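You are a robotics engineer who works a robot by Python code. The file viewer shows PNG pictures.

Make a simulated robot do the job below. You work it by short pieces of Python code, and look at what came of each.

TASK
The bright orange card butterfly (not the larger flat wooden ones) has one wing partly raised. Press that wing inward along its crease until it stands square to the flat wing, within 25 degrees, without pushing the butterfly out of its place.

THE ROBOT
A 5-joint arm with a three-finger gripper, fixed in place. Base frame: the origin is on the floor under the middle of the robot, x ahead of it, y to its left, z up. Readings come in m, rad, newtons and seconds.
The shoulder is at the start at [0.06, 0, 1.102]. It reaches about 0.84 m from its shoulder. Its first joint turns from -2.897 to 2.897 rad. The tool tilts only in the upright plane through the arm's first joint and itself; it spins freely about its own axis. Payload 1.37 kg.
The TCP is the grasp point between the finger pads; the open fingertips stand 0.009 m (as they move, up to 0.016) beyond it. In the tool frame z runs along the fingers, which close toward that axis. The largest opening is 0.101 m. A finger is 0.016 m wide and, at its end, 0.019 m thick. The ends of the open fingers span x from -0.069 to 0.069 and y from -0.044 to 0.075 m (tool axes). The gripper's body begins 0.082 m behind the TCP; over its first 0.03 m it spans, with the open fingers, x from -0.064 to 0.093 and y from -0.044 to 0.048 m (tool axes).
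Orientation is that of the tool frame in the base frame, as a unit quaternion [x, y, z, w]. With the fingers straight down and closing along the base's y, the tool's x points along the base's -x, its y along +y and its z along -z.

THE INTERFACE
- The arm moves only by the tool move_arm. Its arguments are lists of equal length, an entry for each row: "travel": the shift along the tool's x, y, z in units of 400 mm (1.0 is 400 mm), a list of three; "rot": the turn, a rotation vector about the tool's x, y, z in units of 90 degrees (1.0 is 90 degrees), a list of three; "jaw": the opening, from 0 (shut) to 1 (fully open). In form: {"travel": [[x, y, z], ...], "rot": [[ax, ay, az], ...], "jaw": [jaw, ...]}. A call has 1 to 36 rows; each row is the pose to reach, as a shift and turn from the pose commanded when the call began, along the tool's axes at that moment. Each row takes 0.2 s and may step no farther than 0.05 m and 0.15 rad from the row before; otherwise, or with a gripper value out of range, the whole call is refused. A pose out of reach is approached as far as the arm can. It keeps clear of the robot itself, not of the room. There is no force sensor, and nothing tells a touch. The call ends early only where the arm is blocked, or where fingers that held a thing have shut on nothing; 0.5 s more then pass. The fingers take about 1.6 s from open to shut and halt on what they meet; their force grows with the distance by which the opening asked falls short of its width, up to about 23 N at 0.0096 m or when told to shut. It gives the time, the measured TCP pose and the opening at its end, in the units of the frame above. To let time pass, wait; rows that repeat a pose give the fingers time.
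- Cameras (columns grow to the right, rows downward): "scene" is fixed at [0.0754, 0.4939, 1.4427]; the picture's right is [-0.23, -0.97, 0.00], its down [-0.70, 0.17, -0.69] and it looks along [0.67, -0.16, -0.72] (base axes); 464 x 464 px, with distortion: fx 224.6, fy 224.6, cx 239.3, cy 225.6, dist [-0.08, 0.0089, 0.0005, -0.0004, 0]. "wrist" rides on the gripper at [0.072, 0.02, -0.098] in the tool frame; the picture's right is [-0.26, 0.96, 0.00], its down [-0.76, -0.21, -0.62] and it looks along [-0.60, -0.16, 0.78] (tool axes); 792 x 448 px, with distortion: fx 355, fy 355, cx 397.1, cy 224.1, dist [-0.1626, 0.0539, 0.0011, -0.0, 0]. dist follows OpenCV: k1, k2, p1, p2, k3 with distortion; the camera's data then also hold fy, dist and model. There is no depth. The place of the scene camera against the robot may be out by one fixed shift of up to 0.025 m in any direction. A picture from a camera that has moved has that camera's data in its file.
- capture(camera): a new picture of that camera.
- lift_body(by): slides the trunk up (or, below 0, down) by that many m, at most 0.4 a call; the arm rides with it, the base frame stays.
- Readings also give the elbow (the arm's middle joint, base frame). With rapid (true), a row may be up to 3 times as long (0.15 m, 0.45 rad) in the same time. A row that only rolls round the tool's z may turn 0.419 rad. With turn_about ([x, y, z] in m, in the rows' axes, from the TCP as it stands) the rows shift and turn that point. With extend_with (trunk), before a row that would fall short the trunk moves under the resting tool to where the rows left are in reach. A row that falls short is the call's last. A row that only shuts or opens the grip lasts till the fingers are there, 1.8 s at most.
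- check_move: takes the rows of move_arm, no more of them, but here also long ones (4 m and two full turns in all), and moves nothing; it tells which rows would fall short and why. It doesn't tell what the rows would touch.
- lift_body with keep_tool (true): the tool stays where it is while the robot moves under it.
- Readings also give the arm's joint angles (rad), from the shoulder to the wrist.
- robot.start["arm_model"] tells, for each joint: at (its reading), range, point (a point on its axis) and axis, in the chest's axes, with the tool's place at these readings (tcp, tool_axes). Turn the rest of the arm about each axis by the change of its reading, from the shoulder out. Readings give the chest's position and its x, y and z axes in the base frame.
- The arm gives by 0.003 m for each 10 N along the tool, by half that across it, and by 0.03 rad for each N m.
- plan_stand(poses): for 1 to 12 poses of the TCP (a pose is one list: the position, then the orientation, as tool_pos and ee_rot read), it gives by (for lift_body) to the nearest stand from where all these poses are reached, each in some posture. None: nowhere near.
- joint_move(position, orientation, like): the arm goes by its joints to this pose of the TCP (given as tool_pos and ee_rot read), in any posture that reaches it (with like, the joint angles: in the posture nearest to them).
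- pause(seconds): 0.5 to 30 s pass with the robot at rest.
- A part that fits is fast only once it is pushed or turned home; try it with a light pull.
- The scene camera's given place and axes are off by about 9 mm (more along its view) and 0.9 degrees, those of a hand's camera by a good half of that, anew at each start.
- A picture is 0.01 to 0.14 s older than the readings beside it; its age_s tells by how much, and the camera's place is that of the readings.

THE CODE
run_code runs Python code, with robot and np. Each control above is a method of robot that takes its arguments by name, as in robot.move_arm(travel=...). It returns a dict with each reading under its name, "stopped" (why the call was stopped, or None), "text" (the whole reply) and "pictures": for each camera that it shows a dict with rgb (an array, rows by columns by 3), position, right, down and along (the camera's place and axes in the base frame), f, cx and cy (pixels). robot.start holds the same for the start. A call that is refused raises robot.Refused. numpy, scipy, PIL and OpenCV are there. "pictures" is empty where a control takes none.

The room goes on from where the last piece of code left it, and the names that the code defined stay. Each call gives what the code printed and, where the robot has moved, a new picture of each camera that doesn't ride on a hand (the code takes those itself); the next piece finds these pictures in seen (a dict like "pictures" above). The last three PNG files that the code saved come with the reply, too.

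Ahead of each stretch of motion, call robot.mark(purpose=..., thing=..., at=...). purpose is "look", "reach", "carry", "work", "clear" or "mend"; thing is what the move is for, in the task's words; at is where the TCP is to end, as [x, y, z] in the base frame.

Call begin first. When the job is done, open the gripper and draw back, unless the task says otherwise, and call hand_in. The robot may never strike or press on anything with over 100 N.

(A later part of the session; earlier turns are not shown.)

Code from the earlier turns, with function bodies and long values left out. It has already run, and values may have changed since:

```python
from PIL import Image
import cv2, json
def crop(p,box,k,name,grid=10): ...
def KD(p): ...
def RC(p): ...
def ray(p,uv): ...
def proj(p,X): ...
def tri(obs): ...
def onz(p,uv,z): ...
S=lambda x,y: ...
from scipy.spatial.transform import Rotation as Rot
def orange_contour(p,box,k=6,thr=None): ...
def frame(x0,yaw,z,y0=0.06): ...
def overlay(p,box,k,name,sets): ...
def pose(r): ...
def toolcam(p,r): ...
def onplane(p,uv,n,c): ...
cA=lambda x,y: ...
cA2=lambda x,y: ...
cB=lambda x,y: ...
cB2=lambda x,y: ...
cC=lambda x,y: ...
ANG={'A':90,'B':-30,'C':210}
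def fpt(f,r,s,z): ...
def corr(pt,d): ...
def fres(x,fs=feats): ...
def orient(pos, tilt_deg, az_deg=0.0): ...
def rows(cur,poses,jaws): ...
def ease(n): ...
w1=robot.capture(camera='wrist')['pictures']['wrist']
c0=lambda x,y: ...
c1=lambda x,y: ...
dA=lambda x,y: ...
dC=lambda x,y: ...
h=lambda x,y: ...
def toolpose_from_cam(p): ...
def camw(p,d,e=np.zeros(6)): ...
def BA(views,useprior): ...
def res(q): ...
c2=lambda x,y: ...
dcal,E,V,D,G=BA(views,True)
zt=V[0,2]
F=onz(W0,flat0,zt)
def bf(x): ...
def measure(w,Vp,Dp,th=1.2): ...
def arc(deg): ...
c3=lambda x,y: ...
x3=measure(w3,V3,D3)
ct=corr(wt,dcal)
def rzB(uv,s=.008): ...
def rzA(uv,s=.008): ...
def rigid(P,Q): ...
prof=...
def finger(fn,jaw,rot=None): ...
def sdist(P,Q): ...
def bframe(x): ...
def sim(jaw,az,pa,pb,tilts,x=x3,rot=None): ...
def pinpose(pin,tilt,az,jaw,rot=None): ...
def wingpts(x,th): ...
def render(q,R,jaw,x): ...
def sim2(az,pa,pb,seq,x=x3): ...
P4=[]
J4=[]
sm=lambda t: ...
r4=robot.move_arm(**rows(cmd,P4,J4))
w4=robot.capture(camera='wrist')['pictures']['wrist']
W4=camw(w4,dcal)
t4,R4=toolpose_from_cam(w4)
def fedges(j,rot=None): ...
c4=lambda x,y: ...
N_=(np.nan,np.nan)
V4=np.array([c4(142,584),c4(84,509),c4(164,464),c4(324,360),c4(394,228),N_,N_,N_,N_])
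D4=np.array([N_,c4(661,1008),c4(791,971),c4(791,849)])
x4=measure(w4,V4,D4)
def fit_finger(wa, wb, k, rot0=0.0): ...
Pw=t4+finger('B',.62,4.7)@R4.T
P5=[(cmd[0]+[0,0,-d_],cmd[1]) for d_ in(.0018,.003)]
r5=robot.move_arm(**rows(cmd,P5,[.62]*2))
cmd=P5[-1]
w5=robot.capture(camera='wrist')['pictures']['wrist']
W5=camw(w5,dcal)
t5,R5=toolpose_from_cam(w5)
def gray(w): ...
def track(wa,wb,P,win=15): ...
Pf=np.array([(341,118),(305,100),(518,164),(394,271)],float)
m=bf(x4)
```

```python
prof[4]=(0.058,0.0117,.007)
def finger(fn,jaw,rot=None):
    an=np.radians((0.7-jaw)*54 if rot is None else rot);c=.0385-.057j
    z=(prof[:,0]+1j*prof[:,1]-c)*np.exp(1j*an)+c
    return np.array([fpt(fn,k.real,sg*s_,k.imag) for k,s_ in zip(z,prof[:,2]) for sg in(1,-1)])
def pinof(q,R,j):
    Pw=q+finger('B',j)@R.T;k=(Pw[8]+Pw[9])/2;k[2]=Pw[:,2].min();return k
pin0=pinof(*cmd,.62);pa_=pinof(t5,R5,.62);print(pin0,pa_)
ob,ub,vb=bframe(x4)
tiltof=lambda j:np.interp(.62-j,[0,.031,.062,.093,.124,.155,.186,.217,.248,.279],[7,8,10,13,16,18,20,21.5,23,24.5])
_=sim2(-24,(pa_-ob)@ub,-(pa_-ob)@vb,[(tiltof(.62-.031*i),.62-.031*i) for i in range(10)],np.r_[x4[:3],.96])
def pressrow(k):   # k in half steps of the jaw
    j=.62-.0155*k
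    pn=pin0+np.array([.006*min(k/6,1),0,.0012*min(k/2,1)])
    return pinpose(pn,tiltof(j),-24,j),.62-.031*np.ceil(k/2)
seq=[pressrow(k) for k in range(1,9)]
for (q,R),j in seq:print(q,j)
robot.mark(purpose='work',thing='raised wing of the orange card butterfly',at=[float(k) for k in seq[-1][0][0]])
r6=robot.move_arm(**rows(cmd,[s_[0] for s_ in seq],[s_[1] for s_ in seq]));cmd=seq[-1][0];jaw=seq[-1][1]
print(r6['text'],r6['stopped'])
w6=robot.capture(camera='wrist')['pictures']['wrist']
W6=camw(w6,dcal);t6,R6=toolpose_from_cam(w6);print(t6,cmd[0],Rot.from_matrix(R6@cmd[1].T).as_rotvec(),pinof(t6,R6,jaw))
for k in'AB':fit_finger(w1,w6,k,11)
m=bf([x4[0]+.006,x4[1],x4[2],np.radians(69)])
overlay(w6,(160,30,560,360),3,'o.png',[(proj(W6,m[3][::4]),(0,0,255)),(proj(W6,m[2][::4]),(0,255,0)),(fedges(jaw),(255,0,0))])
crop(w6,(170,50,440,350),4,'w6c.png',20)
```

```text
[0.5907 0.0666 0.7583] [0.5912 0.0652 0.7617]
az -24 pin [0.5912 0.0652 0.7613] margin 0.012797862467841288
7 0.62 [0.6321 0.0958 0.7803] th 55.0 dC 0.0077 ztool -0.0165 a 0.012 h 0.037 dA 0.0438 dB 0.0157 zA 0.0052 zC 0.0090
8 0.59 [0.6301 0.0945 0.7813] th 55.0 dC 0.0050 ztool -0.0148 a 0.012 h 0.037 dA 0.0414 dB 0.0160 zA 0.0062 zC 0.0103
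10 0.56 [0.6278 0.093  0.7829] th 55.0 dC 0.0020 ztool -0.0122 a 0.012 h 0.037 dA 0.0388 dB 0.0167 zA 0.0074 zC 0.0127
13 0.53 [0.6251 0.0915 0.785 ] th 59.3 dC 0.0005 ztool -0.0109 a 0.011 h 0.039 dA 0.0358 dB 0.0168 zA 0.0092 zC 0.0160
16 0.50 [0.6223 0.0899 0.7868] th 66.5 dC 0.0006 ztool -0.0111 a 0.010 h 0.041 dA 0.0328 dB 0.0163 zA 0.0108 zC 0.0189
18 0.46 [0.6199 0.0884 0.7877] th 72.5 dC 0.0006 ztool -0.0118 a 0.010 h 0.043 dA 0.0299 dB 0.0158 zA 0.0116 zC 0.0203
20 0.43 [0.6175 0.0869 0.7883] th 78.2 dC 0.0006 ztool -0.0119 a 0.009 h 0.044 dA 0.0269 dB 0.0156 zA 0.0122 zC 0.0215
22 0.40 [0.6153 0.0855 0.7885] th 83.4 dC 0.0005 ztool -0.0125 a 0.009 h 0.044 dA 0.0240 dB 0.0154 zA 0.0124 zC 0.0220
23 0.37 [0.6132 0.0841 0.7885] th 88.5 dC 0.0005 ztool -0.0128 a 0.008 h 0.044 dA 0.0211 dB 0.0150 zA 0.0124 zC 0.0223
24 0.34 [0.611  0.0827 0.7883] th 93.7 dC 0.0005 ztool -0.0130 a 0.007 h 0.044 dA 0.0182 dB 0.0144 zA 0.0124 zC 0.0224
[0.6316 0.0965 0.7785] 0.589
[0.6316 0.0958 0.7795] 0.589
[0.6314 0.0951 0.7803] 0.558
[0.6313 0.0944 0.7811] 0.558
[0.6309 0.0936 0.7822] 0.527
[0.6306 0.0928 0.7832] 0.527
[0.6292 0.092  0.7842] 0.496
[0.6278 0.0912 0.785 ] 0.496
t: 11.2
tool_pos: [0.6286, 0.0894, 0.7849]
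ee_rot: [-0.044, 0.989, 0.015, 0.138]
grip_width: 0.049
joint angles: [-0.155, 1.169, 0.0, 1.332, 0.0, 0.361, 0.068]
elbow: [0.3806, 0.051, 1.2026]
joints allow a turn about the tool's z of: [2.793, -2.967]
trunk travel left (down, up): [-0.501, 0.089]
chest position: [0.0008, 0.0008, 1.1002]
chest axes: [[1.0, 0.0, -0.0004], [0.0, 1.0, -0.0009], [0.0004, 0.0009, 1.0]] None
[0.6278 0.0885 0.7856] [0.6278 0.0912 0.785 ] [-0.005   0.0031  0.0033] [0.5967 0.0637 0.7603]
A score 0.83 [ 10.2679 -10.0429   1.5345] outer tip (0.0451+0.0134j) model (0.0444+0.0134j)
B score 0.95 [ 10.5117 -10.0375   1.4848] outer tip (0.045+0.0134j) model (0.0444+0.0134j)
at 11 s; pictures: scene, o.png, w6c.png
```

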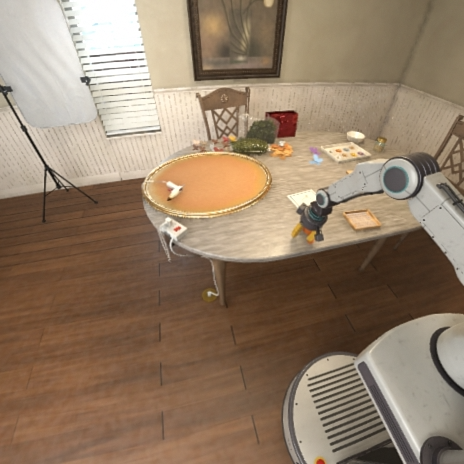

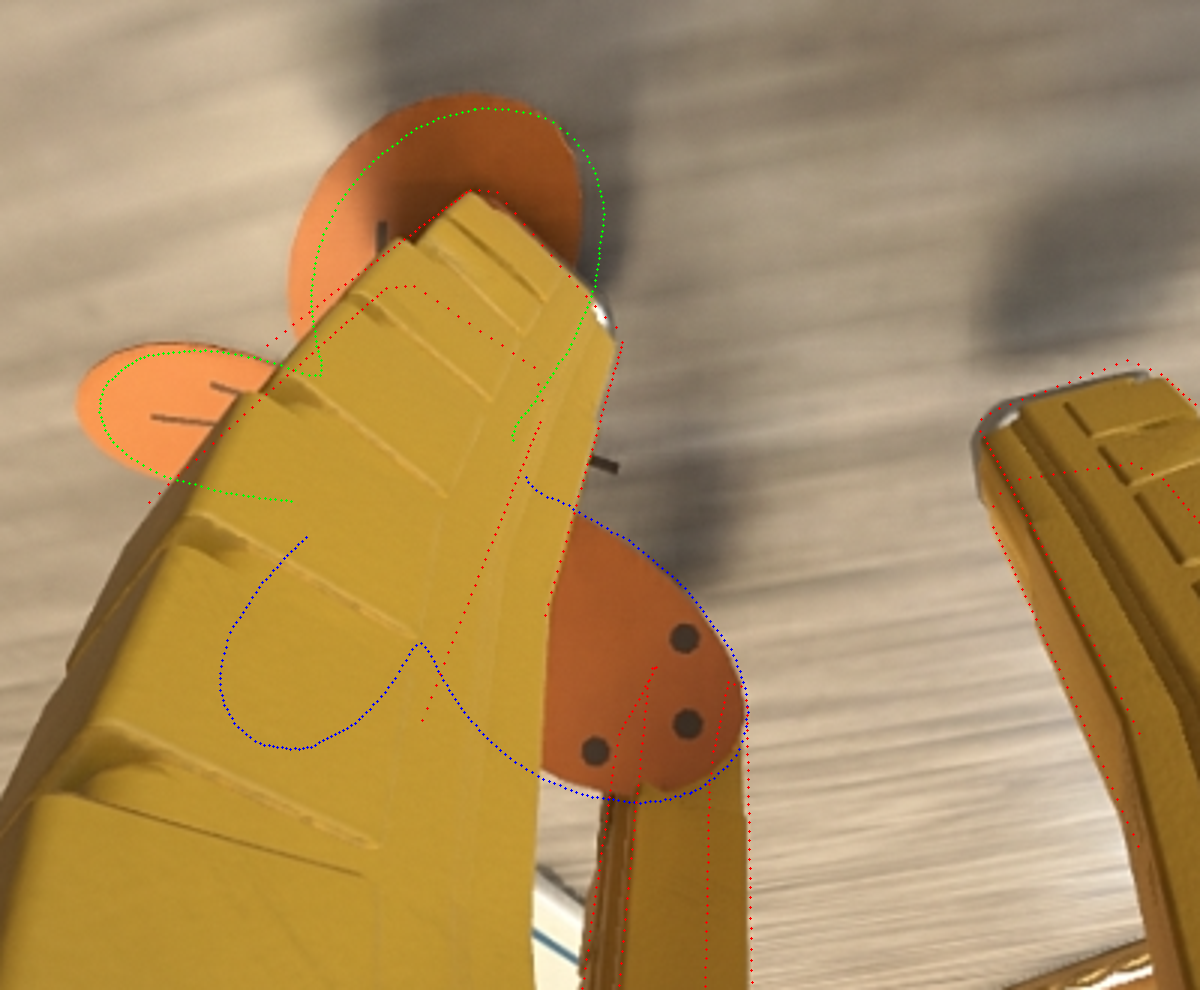

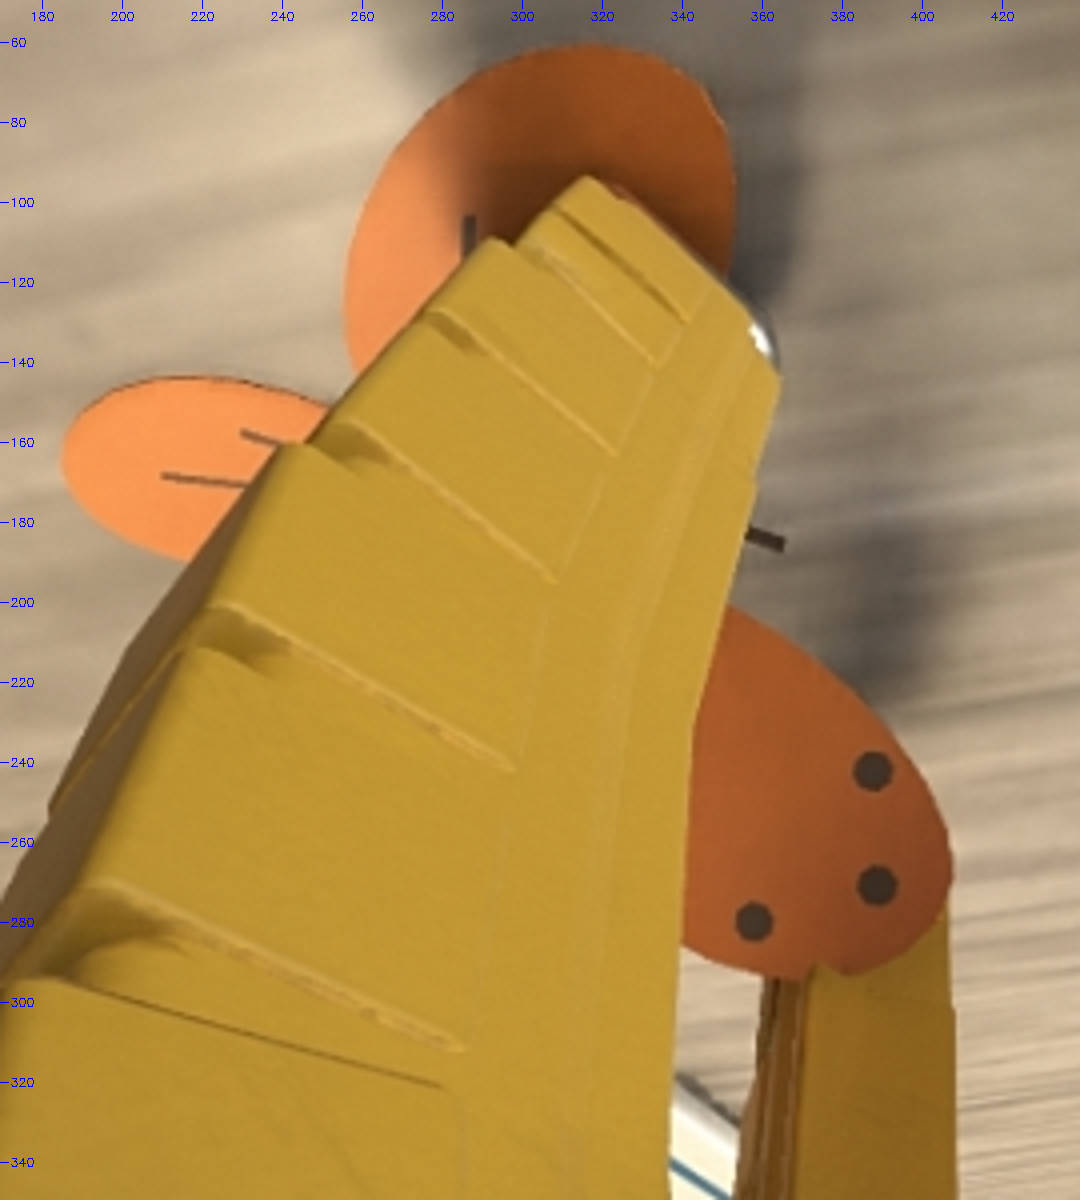

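```python
c6=lambda x,y:(170+x/4-.5,50+y/4-.5)
V6=np.array([N_,c6(162,475),c6(241,432),N_,c6(470,215),N_,N_,N_,N_])
D6=np.array([N_,c6(754,921),c6(877,885),c6(873,771)])
x6=measure(w6,V6,D6)
ob,ub,vb=bframe(x6);Pw=t6+finger('B',0,10.4)@R6.T;pa_=(Pw[8]+Pw[9])/2;print((pa_-ob)@ub,-(pa_-ob)@vb,Pw[:,2].min())
_=sim2(-24,(pa_-ob)@ub,-(pa_-ob)@vb,[(tiltof(.62-.031*i),.62-.031*i+.012) for i in range(4,10)],np.r_[x6[:3],.96])
```

```text
slide mm [-2.5712 -2.5037] yaw, angle [ 6.3135 56.5168] rms 0.33243805498069917
0.009184534949912018 0.030655181545834954 0.7601506849370259
az -24 pin [0.5961 0.0632 0.7613] margin 0.01296604945799901
16 0.51 [0.6278 0.0883 0.7869] th 63.6 dC 0.0005 ztool -0.0099 a 0.010 h 0.040 dA 0.0337 dB 0.0161 zA 0.0110 zC 0.0191
18 0.48 [0.6254 0.0869 0.7878] th 69.9 dC 0.0006 ztool -0.0108 a 0.010 h 0.042 dA 0.0308 dB 0.0156 zA 0.0117 zC 0.0206
20 0.45 [0.623  0.0854 0.7885] th 75.6 dC 0.0005 ztool -0.0112 a 0.009 h 0.043 dA 0.0279 dB 0.0153 zA 0.0124 zC 0.0218
22 0.42 [0.6208 0.084  0.7887] th 81.1 dC 0.0006 ztool -0.0118 a 0.009 h 0.044 dA 0.0250 dB 0.0151 zA 0.0126 zC 0.0224
23 0.38 [0.6186 0.0826 0.7888] th 86.2 dC 0.0005 ztool -0.0122 a 0.008 h 0.044 dA 0.0221 dB 0.0149 zA 0.0127 zC 0.0227
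24 0.35 [0.6165 0.0812 0.7887] th 91.7 dC 0.0007 ztool -0.0126 a 0.007 h 0.044 dA 0.0192 dB 0.0142 zA 0.0126 zC 0.0228
at 11 s; pictures: none, as the robot has not moved
```

```python
def pressrow(k):
    j=.62-.0155*k
    dz=np.interp(k,[8,9,18,24],[.0012,-.0004,-.0015,-.0018]);dxy=np.interp(k,[8,14],[0,.0025])
    pn=pin0+np.array([.006+dxy,dxy,dz])
    return pinpose(pn,tiltof(j),-24,j),.62-.031*np.ceil(k/2)
seq=[pressrow(k) for k in range(9,15)]
for (q,R),j in seq:print(q,j)
robot.mark(purpose='work',thing='raised wing of the orange card butterfly',at=[float(k) for k in seq[-1][0][0]])
r7=robot.move_arm(**rows(cmd,[s_[0] for s_ in seq],[s_[1] for s_ in seq]));cmd=seq[-1][0];jaw=seq[-1][1]
print(r7['text'],r7['stopped'])
w7=robot.capture(camera='wrist')['pictures']['wrist']
W7=camw(w7,dcal);t7,R7=toolpose_from_cam(w7);print(t7,cmd[0],Rot.from_matrix(R7@cmd[1].T).as_rotvec(),pinof(t7,R7,jaw))
for k in'AB':fit_finger(w1,w7,k,15)
m=bf([0,0,x4[2],np.radians(75)])
overlay(w7,(160,30,560,360),3,'o.png',[(proj(W7,m[3][::4]),(0,0,255)),(proj(W7,m[2][::4]),(0,255,0))])
crop(w7,(170,50,440,350),4,'w7c.png',20)
```

```text
[0.627  0.0909 0.7839] 0.46499999999999997
[0.6262 0.0906 0.7842] 0.46499999999999997
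[0.6254 0.0902 0.7844] 0.434
[0.6247 0.0899 0.7846] 0.434
[0.624  0.0896 0.7846] 0.403
[0.6233 0.0893 0.7845] 0.403
t: 12.9
tool_pos: [0.6229, 0.0876, 0.785]
ee_rot: [-0.033, 0.982, 0.021, 0.185]
grip_width: 0.0398
joint angles: [-0.154, 1.133, 0.0, 1.478, 0.0, 0.155, 0.084]
elbow: [0.3771, 0.0484, 1.2117]
joints allow a turn about the tool's z of: [2.793, -2.967]
trunk travel left (down, up): [-0.501, 0.089]
chest position: [0.0004, 0.0007, 1.1002]
chest axes: [[1.0, 0.0, -0.0001], [0.0, 1.0, -0.0009], [0.0001, 0.0009, 1.0]] None
[0.6232 0.0868 0.7866] [0.6233 0.0893 0.7845] [-0.0025  0.0003  0.0021] [0.5991 0.0664 0.7594]
A score 0.85 [ 14.2259 -14.033    1.7131] outer tip (0.0399+0.014j) model (0.0393+0.0139j)
B score 0.95 [ 13.7774 -14.0457   1.5967] outer tip (0.04+0.0138j) model (0.0393+0.0139j)
at 13 s; pictures: scene, o.png, w7c.png
```

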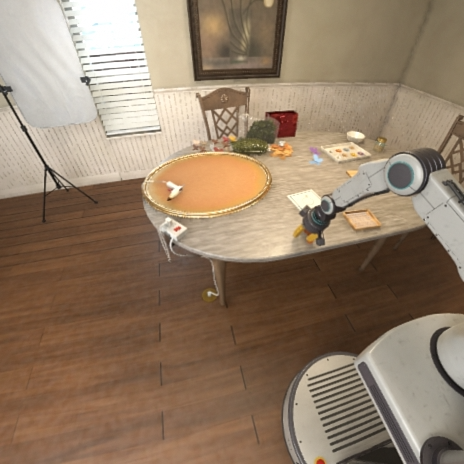

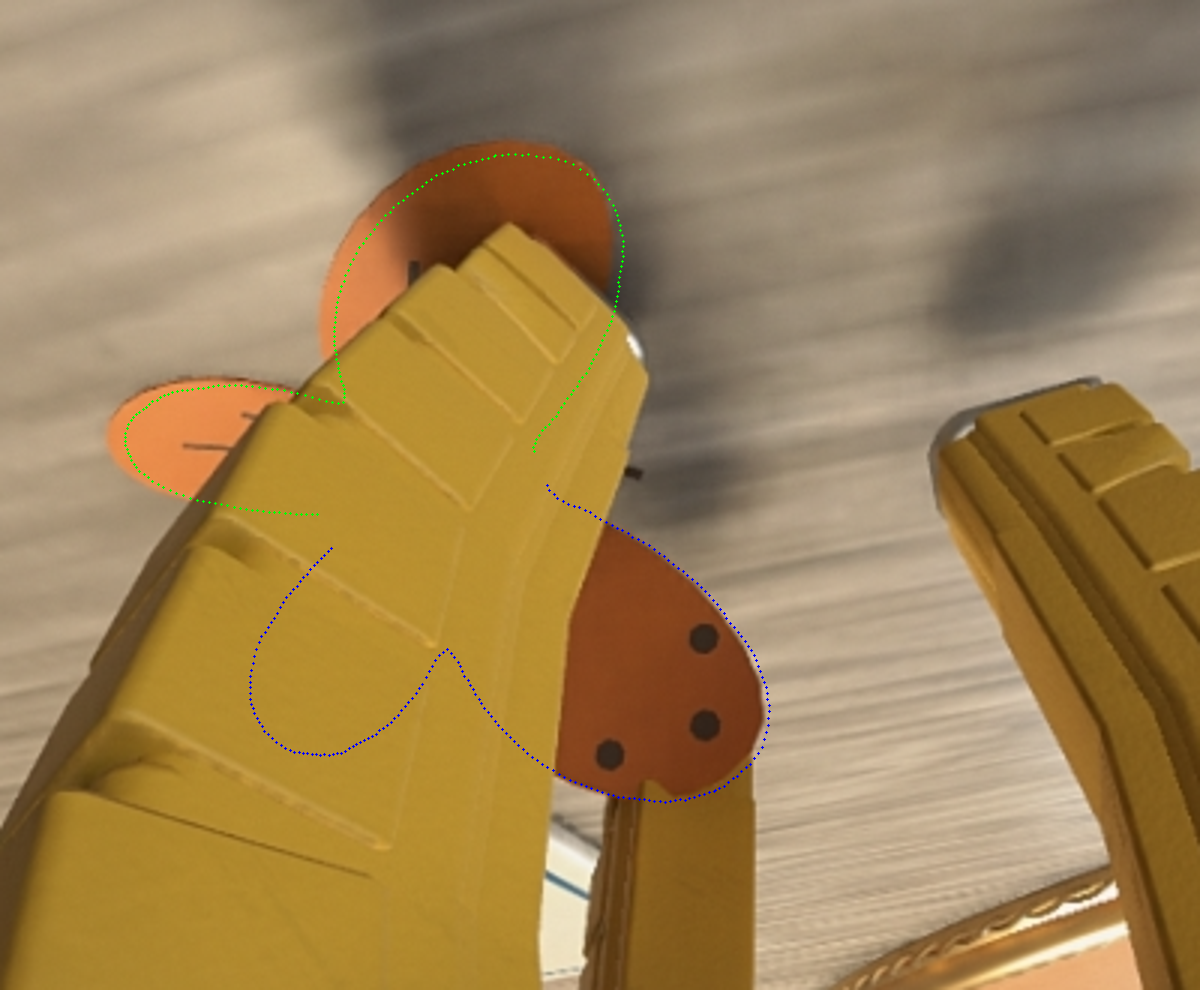

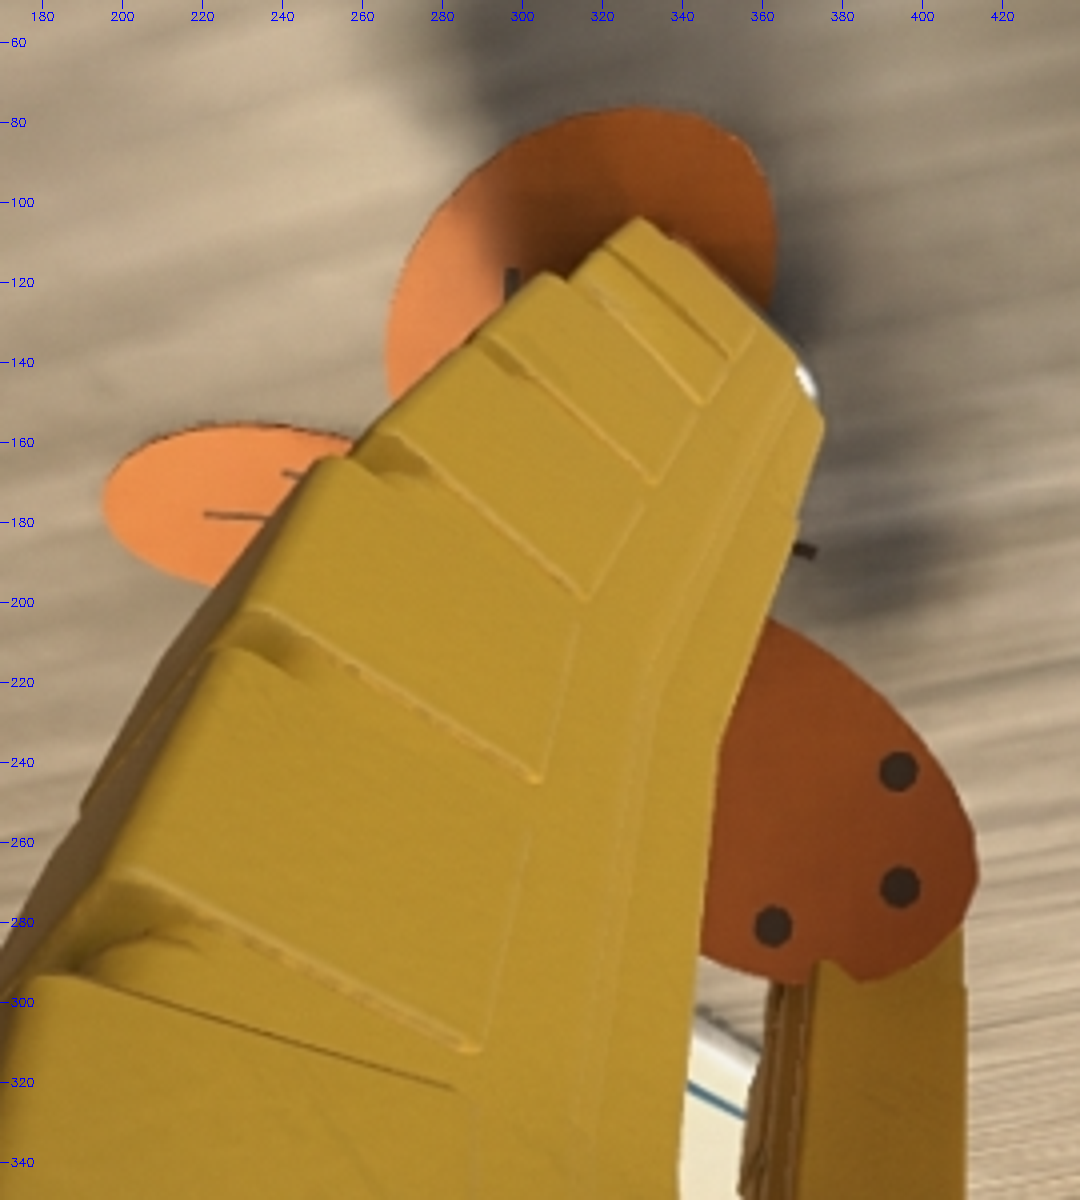

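```python
V7=np.array([N_,c6(204,514),c6(282,472),N_,c6(513,268),N_,N_,N_,N_])
D7=np.array([N_,c6(773,926),c6(900,887),c6(898,771)])
x7=measure(w7,V7,D7)
ob,ub,vb=bframe(x7);Pw=t7+finger('B',0,14.5)@R7.T;pa_=(Pw[8]+Pw[9])/2;print((pa_-ob)@ub,-(pa_-ob)@vb,Pw[:,2].min())
tiltof=lambda j:np.interp(.62-j,[0,.031,.062,.093,.124,.155,.186,.217,.248,.279,.31,.341,.372],[7,8,10,13,16,18,20,21.5,24,26.5,29,31.5,34])
_=sim2(-24,(pa_-ob)@ub,-(pa_-ob)@vb,[(tiltof(.62-.031*i),.62-.031*i+.012) for i in range(7,13)],np.r_[x7[:3],.96])
m=bf(x7)
overlay(w7,(160,30,560,360),3,'o.png',[(proj(W7,m[3][::4]),(0,0,255)),(proj(W7,m[2][::4]),(0,255,0))])
```

```text
slide mm [-1.7254 -1.3125] yaw, angle [ 5.9551 71.6708] rms 0.2875216142182195
0.009859080663559797 0.029915587510624755 0.7588311915027759
az -24 pin [0.5977 0.0654 0.7613] margin 0.012049302071076018
22 0.42 [0.6224 0.0861 0.7888] th 80.2 dC 0.0005 ztool -0.0119 a 0.009 h 0.044 dA 0.0258 dB 0.0146 zA 0.0126 zC 0.0224
24 0.38 [0.6198 0.0845 0.7893] th 86.2 dC 0.0005 ztool -0.0118 a 0.009 h 0.045 dA 0.0227 dB 0.0144 zA 0.0133 zC 0.0235
26 0.35 [0.6173 0.083  0.7896] th 92.2 dC 0.0007 ztool -0.0117 a 0.008 h 0.044 dA 0.0195 dB 0.0139 zA 0.0138 zC 0.0243
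29 0.32 [0.6148 0.0814 0.7896] th 98.0 dC 0.0006 ztool -0.0114 a 0.007 h 0.044 dA 0.0163 dB 0.0133 zA 0.0142 zC 0.0247
31 0.29 [0.6125 0.0799 0.7894] th 103.7 dC 0.0006 ztool -0.0111 a 0.007 h 0.043 dA 0.0130 dB 0.0122 zA 0.0144 zC 0.0248
34 0.26 [0.6102 0.0784 0.789 ] th 109.4 dC 0.0006 ztool -0.0081 a 0.007 h 0.039 dA 0.0099 dB 0.0112 zA 0.0144 zC 0.0246
at 13 s; pictures: o.png
```

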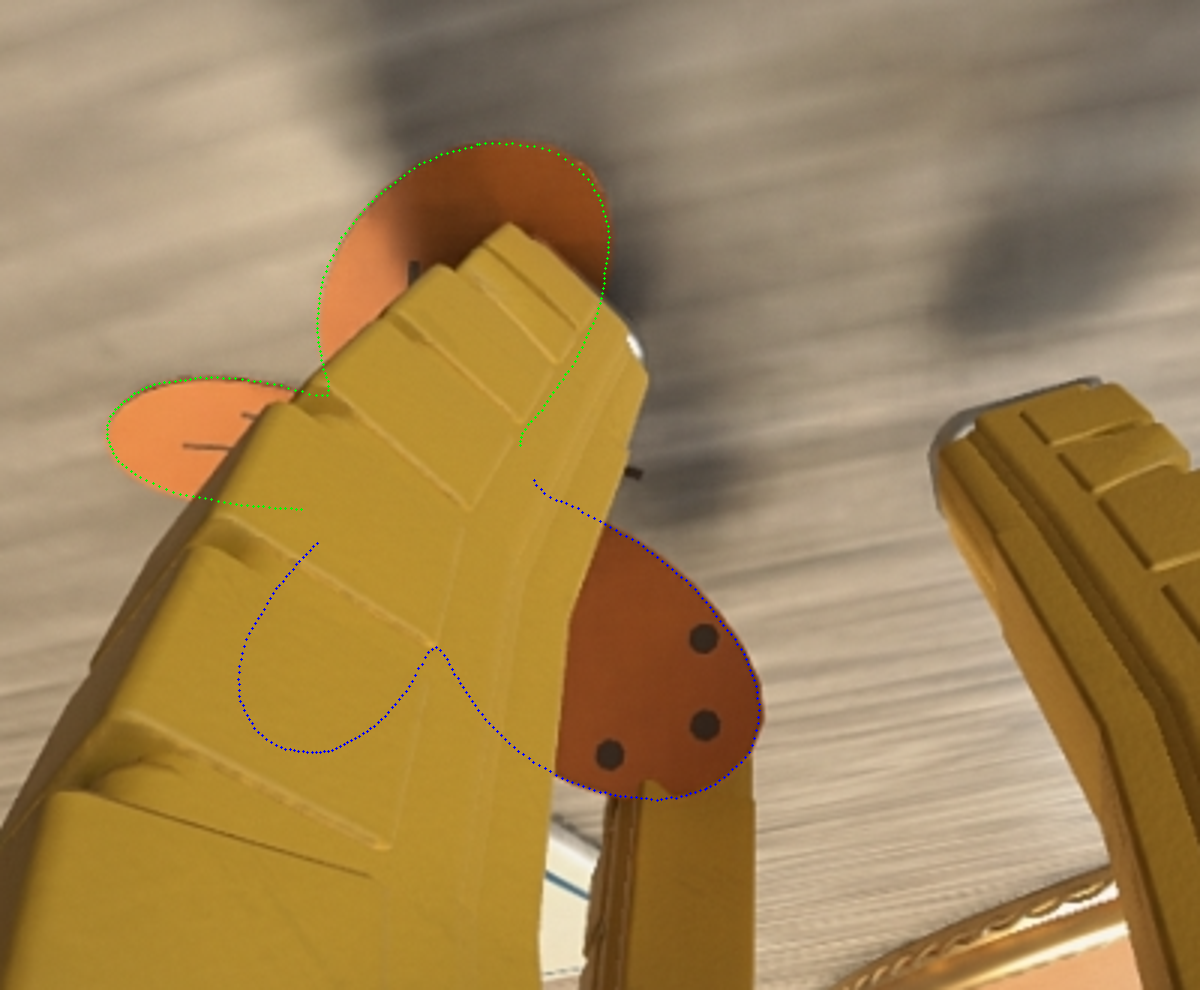

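```python
def pressrow(k):
    j=.62-.0155*k
    dz=np.interp(k,[8,9,18,24],[.0012,-.0004,-.0015,-.002]);dxy=np.interp(k,[8,14,22],[0,.0025,.004])
    pn=pin0+np.array([.006+dxy,dxy,dz])
    return pinpose(pn,tiltof(j),-24,j),.62-.031*np.ceil(k/2)
seq=[pressrow(k) for k in range(15,23)]
for (q,R),j in seq:print(q,j)
robot.mark(purpose='work',thing='raised wing of the orange card butterfly',at=[float(k) for k in seq[-1][0][0]])
r8=robot.move_arm(**rows(cmd,[s_[0] for s_ in seq],[s_[1] for s_ in seq]));cmd=seq[-1][0];jaw=seq[-1][1]
print(r8['text'],r8['stopped'])
w8=robot.capture(camera='wrist')['pictures']['wrist']
W8=camw(w8,dcal);t8,R8=toolpose_from_cam(w8);print(t8,cmd[0],Rot.from_matrix(R8@cmd[1].T).as_rotvec(),pinof(t8,R8,jaw))
for k in'AB':fit_finger(w1,w8,k,21)
m=bf([0,0,x4[2],np.radians(92)])
overlay(w8,(160,30,560,360),3,'o.png',[(proj(W8,m[3][::4]),(0,0,255)),(proj(W8,m[2][::4]),(0,255,0))])
crop(w8,(170,50,440,350),4,'w8c.png',20)
```

```text
[0.6222 0.0887 0.7847] 0.372
[0.6211 0.0881 0.7848] 0.372
[0.6201 0.0875 0.7848] 0.34099999999999997
[0.619  0.0869 0.7848] 0.34099999999999997
[0.618  0.0864 0.7847] 0.31
[0.617  0.0858 0.7846] 0.31
[0.616  0.0852 0.7844] 0.279
[0.615  0.0846 0.7842] 0.279
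t: 15.0
tool_pos: [0.6146, 0.0845, 0.7874]
ee_rot: [-0.015, 0.962, 0.035, 0.27]
grip_width: 0.0268
joint angles: [-0.147, 1.1, 0.0, 1.698, 0.0, -0.204, 0.117]
elbow: [0.3743, 0.0479, 1.224]
joints allow a turn about the tool's z of: [2.793, -3.142]
trunk travel left (down, up): [-0.501, 0.089]
chest position: [-0.0001, 0.0006, 1.1003]
chest axes: [[1.0, 0.0001, 0.0004], [-0.0001, 1.0, -0.0007], [-0.0004, 0.0007, 1.0]] None
[0.6158 0.0817 0.7888] [0.615  0.0846 0.7842] [-0.0053 -0.0008 -0.0009] [0.6015 0.0675 0.7611]
A score 0.86 [ 19.7285 -19.4463   1.7313] outer tip (0.0328+0.0145j) model (0.0316+0.0139j)
B score 0.91 [ 19.8646 -19.6046   1.3153] outer tip (0.0326+0.0141j) model (0.0316+0.0139j)
at 15 s; pictures: scene, o.png, w8c.png
```

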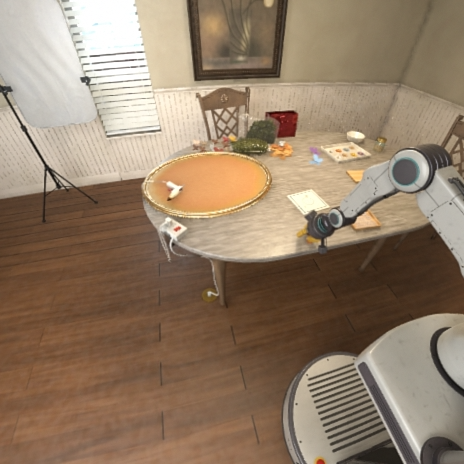

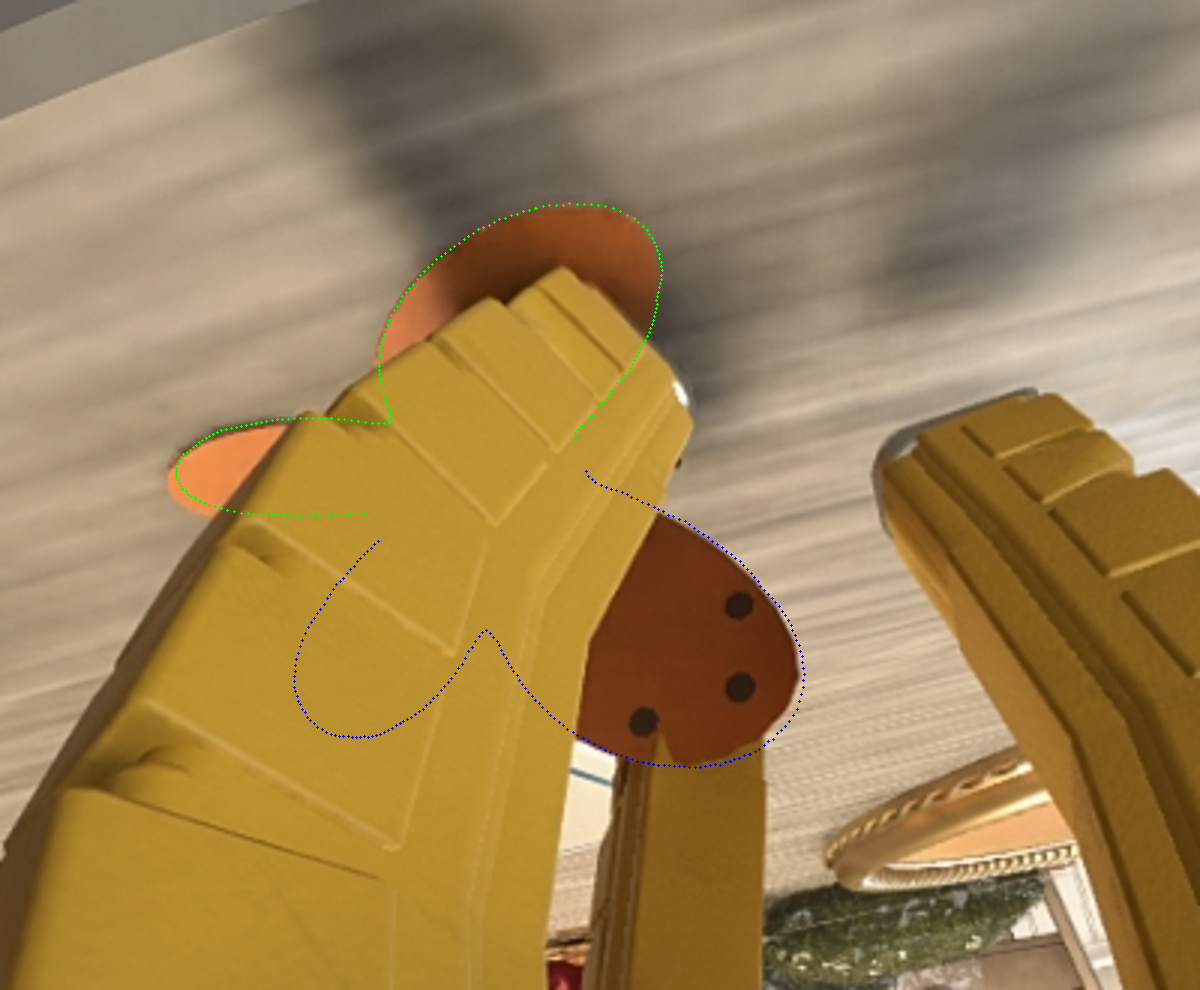

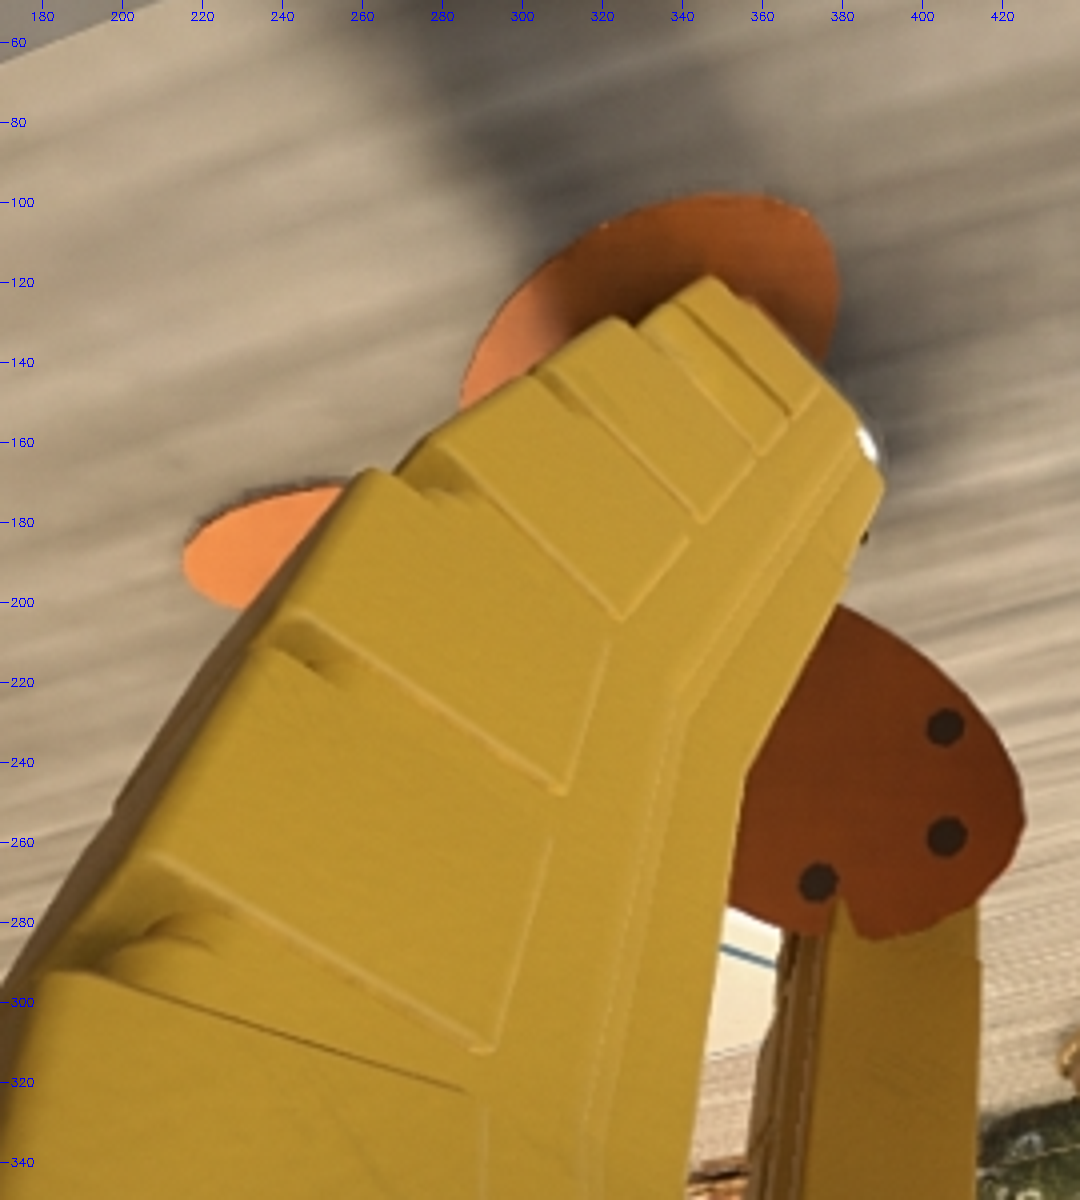

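```python
qs=cmd[0];qe=np.array([.575,.06,.90]);x8=[0,0,np.radians(7.5),np.radians(92)]
P9=[];J9=[]
zs=[.004,.009,.017,.028,.043,.060,.077,.093,.105,.113,qe[2]-qs[2]]
xs=[0,.001,.003,.004,.003,-.002,-.011,-.022,-.032,-.038,qe[0]-qs[0]]
for i,(dz,dx) in enumerate(zip(zs,xs)):
    s_=sm((i-2)/8);q=qs+np.array([dx,(qe[1]-qs[1])*sm((i-3)/7),dz]);R=orient(q,31.5-26.5*s_,-24)
    j=float(np.interp(i,[1,2,8],[.279,.34,1.]));P9.append((q,R));J9.append(j)
    out=[]
    for jj in (j,J9[max(0,i-3)]):
        Fw={k:q+finger(k,jj)@R.T for k in'ABC'}
        out.append([float(round(min(sdist(Fw[k],wingpts(x8,np.radians(t_)))[0] for t_ in(90,95)),4)) for k in'ABC'])
    print(q,round(j,2),out,round(Fw['B'][:,2].min()-zt,4))
print(robot.check_move(**rows(cmd,P9,J9))['text'])
```

```text
[0.615  0.0846 0.7882] 0.28 [[0.0148, 0.0132, -0.007], [0.0148, 0.0132, -0.007]] -0.0008
[0.616  0.0846 0.7932] 0.28 [[0.0147, 0.0119, -0.0052], [0.0147, 0.0119, -0.0052]] 0.0042
[0.618  0.0846 0.8012] 0.34 [[0.0188, 0.0117, 0.0007], [0.0152, 0.0097, -0.0018]] 0.0122
[0.619  0.0846 0.8122] 0.45 [[0.027, 0.0141, 0.0105], [0.0175, 0.0081, 0.004]] 0.0236
[0.618  0.0833 0.8272] 0.56 [[0.0362, 0.02, 0.0248], [0.0233, 0.0118, 0.0146]] 0.0397
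[0.613  0.0797 0.8442] 0.67 [[0.049, 0.0385, 0.0432], [0.034, 0.0293, 0.031]] 0.0565
[0.604  0.0749 0.8612] 0.78 [[0.0656, 0.063, 0.0605], [0.0495, 0.0482, 0.0478]] 0.0737
[0.593  0.0697 0.8772] 0.89 [[0.0823, 0.0888, 0.0757], [0.0646, 0.0739, 0.0629]] 0.0918
[0.583  0.0649 0.8892] 1.0 [[0.0951, 0.1119, 0.0869], [0.0781, 0.0956, 0.0729]] 0.1074
[0.577  0.0614 0.8972] 1.0 [[0.1004, 0.1227, 0.0902], [0.0894, 0.1149, 0.0775]] 0.1182
[0.575 0.06  0.9  ] 1.0 [[0.102, 0.1264, 0.0911], [0.0971, 0.1226, 0.084]] 0.1227
every row is in reach
at 18 s; pictures: scene
```

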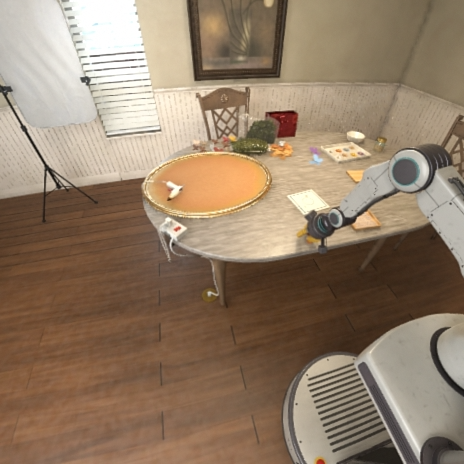

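```python
robot.mark(purpose='clear',thing='orange card butterfly',at=[float(k) for k in P9[-1][0]])
r9=robot.move_arm(**rows(cmd,P9,J9));cmd=P9[-1]
print(r9['text'],r9['stopped'])
w9=robot.capture(camera='wrist')['pictures']['wrist']
W9=camw(w9,dcal);m=bf(x8)
Image.fromarray(w9['rgb']).resize((1584,896),Image.LANCZOS).save('w9.png')
cc=proj(W9,np.r_[m[2],m[3]]).mean(0).astype(int);box9=(cc[0]-85,cc[1]-85,cc[0]+85,cc[1]+85);print(box9)
crop(w9,box9,6,'w9c.png')
```

```text
t: 20.5
tool_pos: [0.5757, 0.0598, 0.8997]
ee_rot: [-0.049, 0.998, 0.002, 0.045]
grip_width: 0.0982
joint angles: [-0.113, 0.876, 0.0, 1.459, 0.0, 0.716, 0.012]
elbow: [0.339, 0.032, 1.289]
joints allow a turn about the tool's z of: [2.967, -2.967]
trunk travel left (down, up): [-0.501, 0.089]
chest position: [0.0007, 0.0007, 1.1002]
chest axes: [[1.0, 0.0, -0.0003], [0.0, 1.0, -0.0009], [0.0003, 0.0009, 1.0]] None
(np.int64(314), np.int64(54), np.int64(484), np.int64(224))
at 21 s; pictures: scene, w9.png, w9c.png
```

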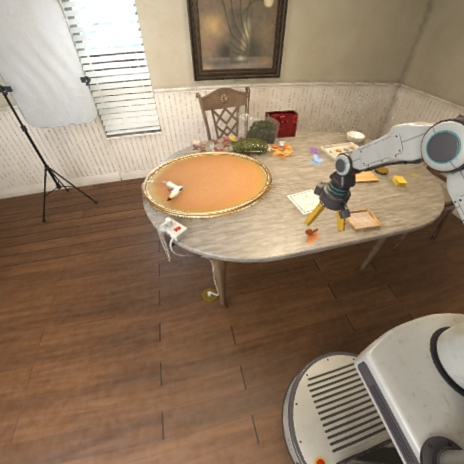

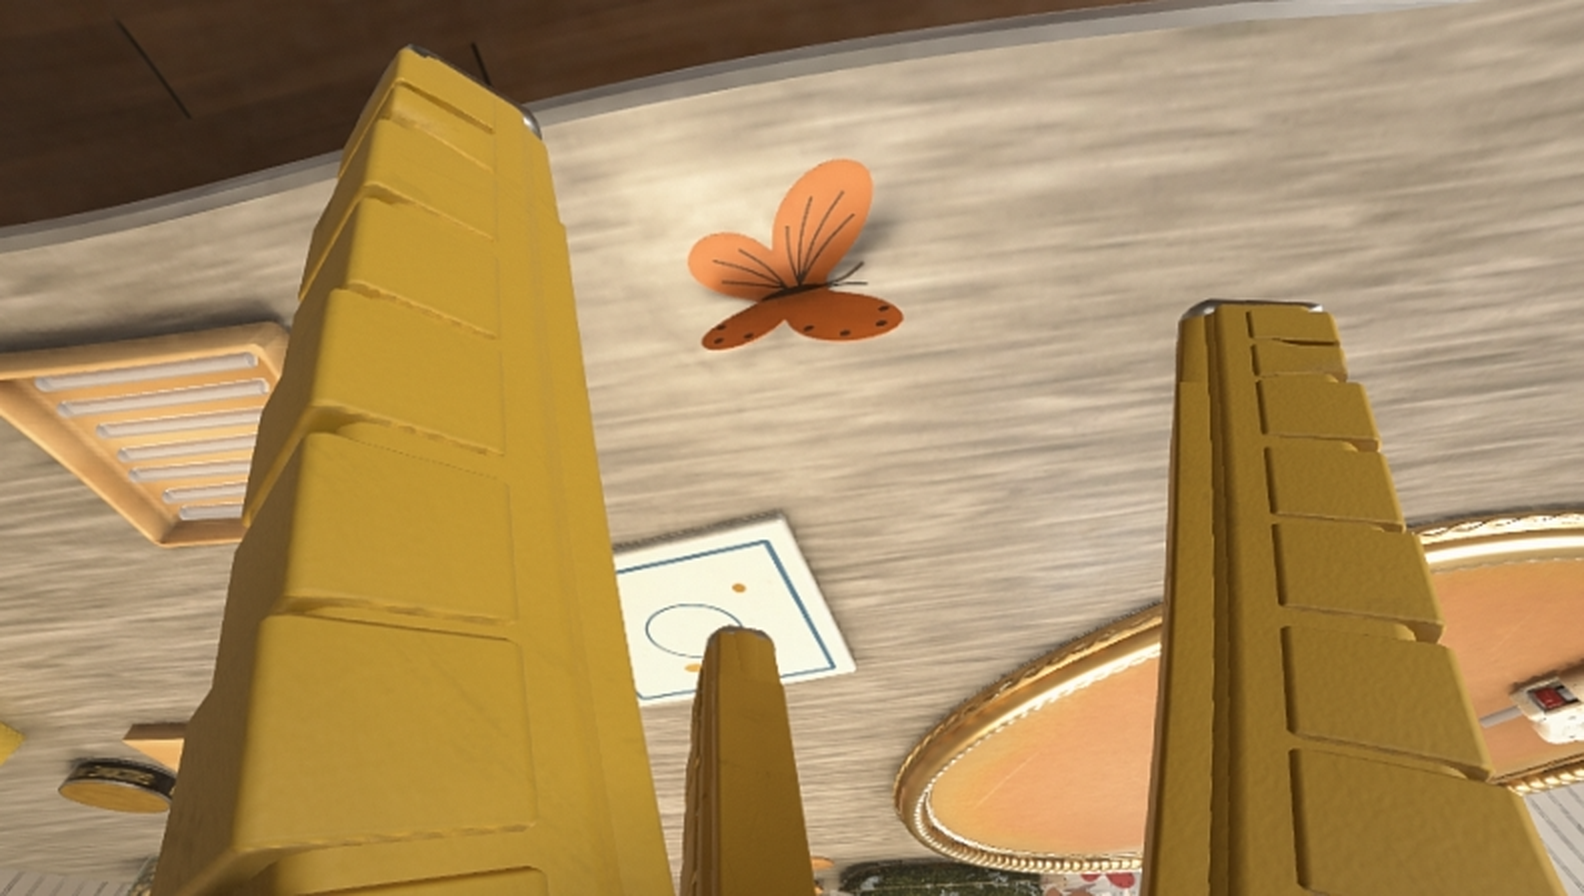

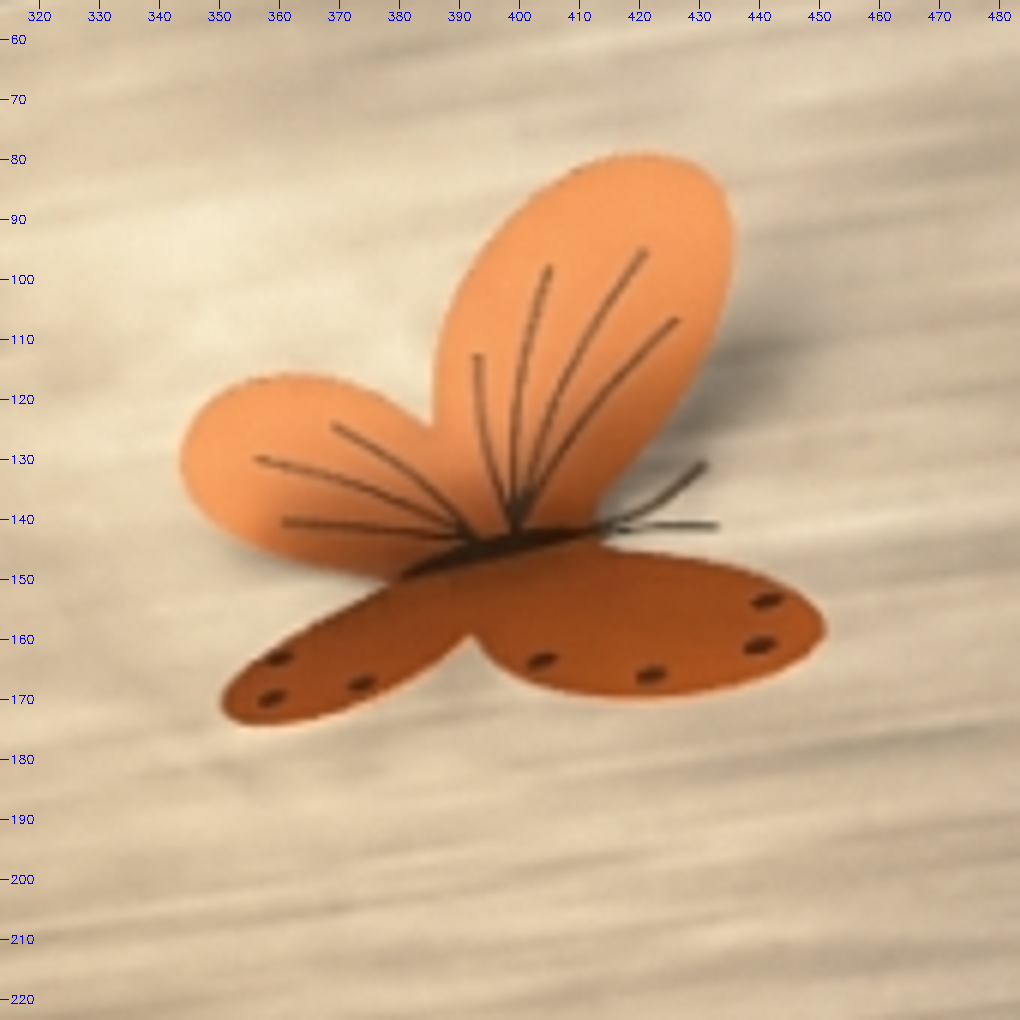

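```python
c9=lambda x,y:(314+x/6-.5,54+y/6-.5)
V9=np.array([c9(*k) for k in [(283,523),(256,459),(333,426),(478,355),(550,266),(645,250),(679,318),(706,464),(432,430)]])
D9=np.array([c9(*k) for k in [(542,661),(651,675),(760,646),(767,601)]])
x9=measure(w9,V9,D9,1.57)
robot.pause(seconds=3)
w10=robot.capture(camera='wrist')['pictures']['wrist']
x10=measure(w10,track(w9,w10,V9),track(w9,w10,D9),1.57)
W10=camw(w10,dcal);m=bf(x10)
overlay(w10,box9,5,'o.png',[(proj(W10,m[3][::4]),(0,0,255)),(proj(W10,F[::4]),(0,160,0))])
```

```text
slide mm [-0.3559 -1.492 ] yaw, angle [ 5.8568 97.0093] rms 0.10703394162834629
slide mm [-0.6063 -1.5657] yaw, angle [ 5.679  96.5637] rms 0.3227833809847271
at 24 s; pictures: scene, o.png
```

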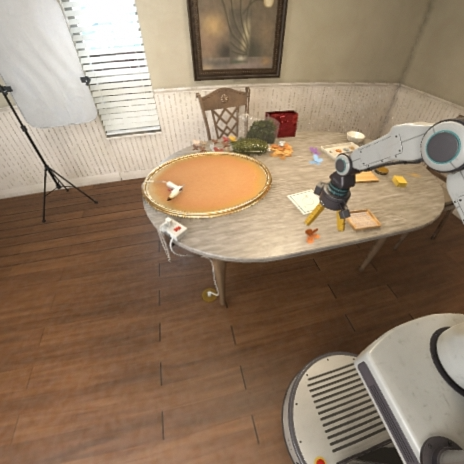

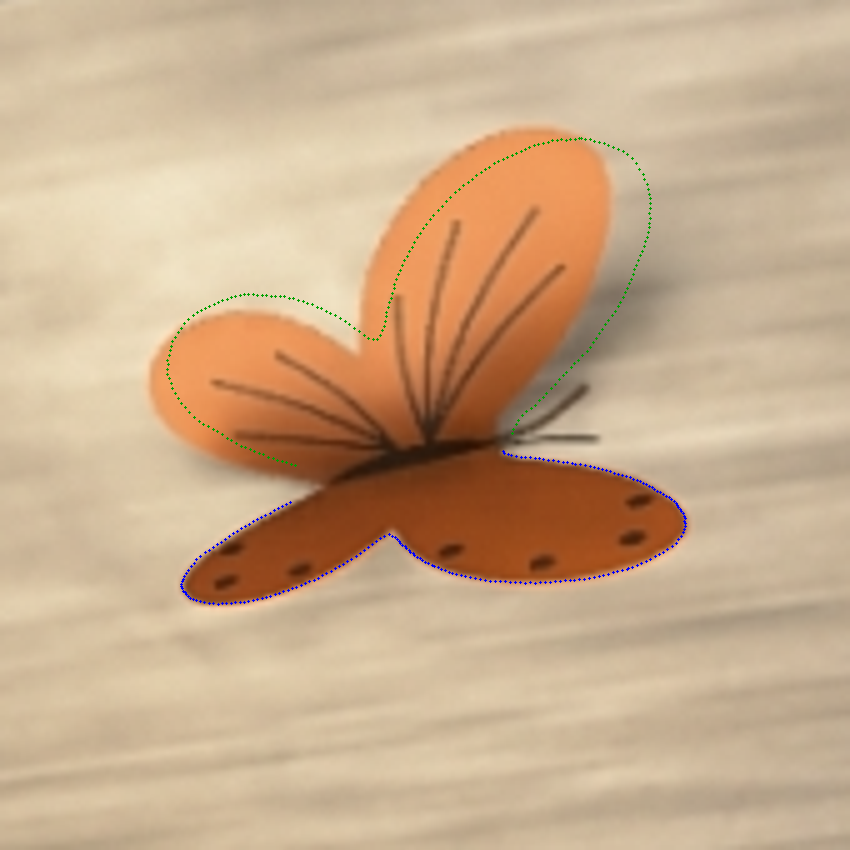

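Request:
hand_in()

```text
Handed in.
```

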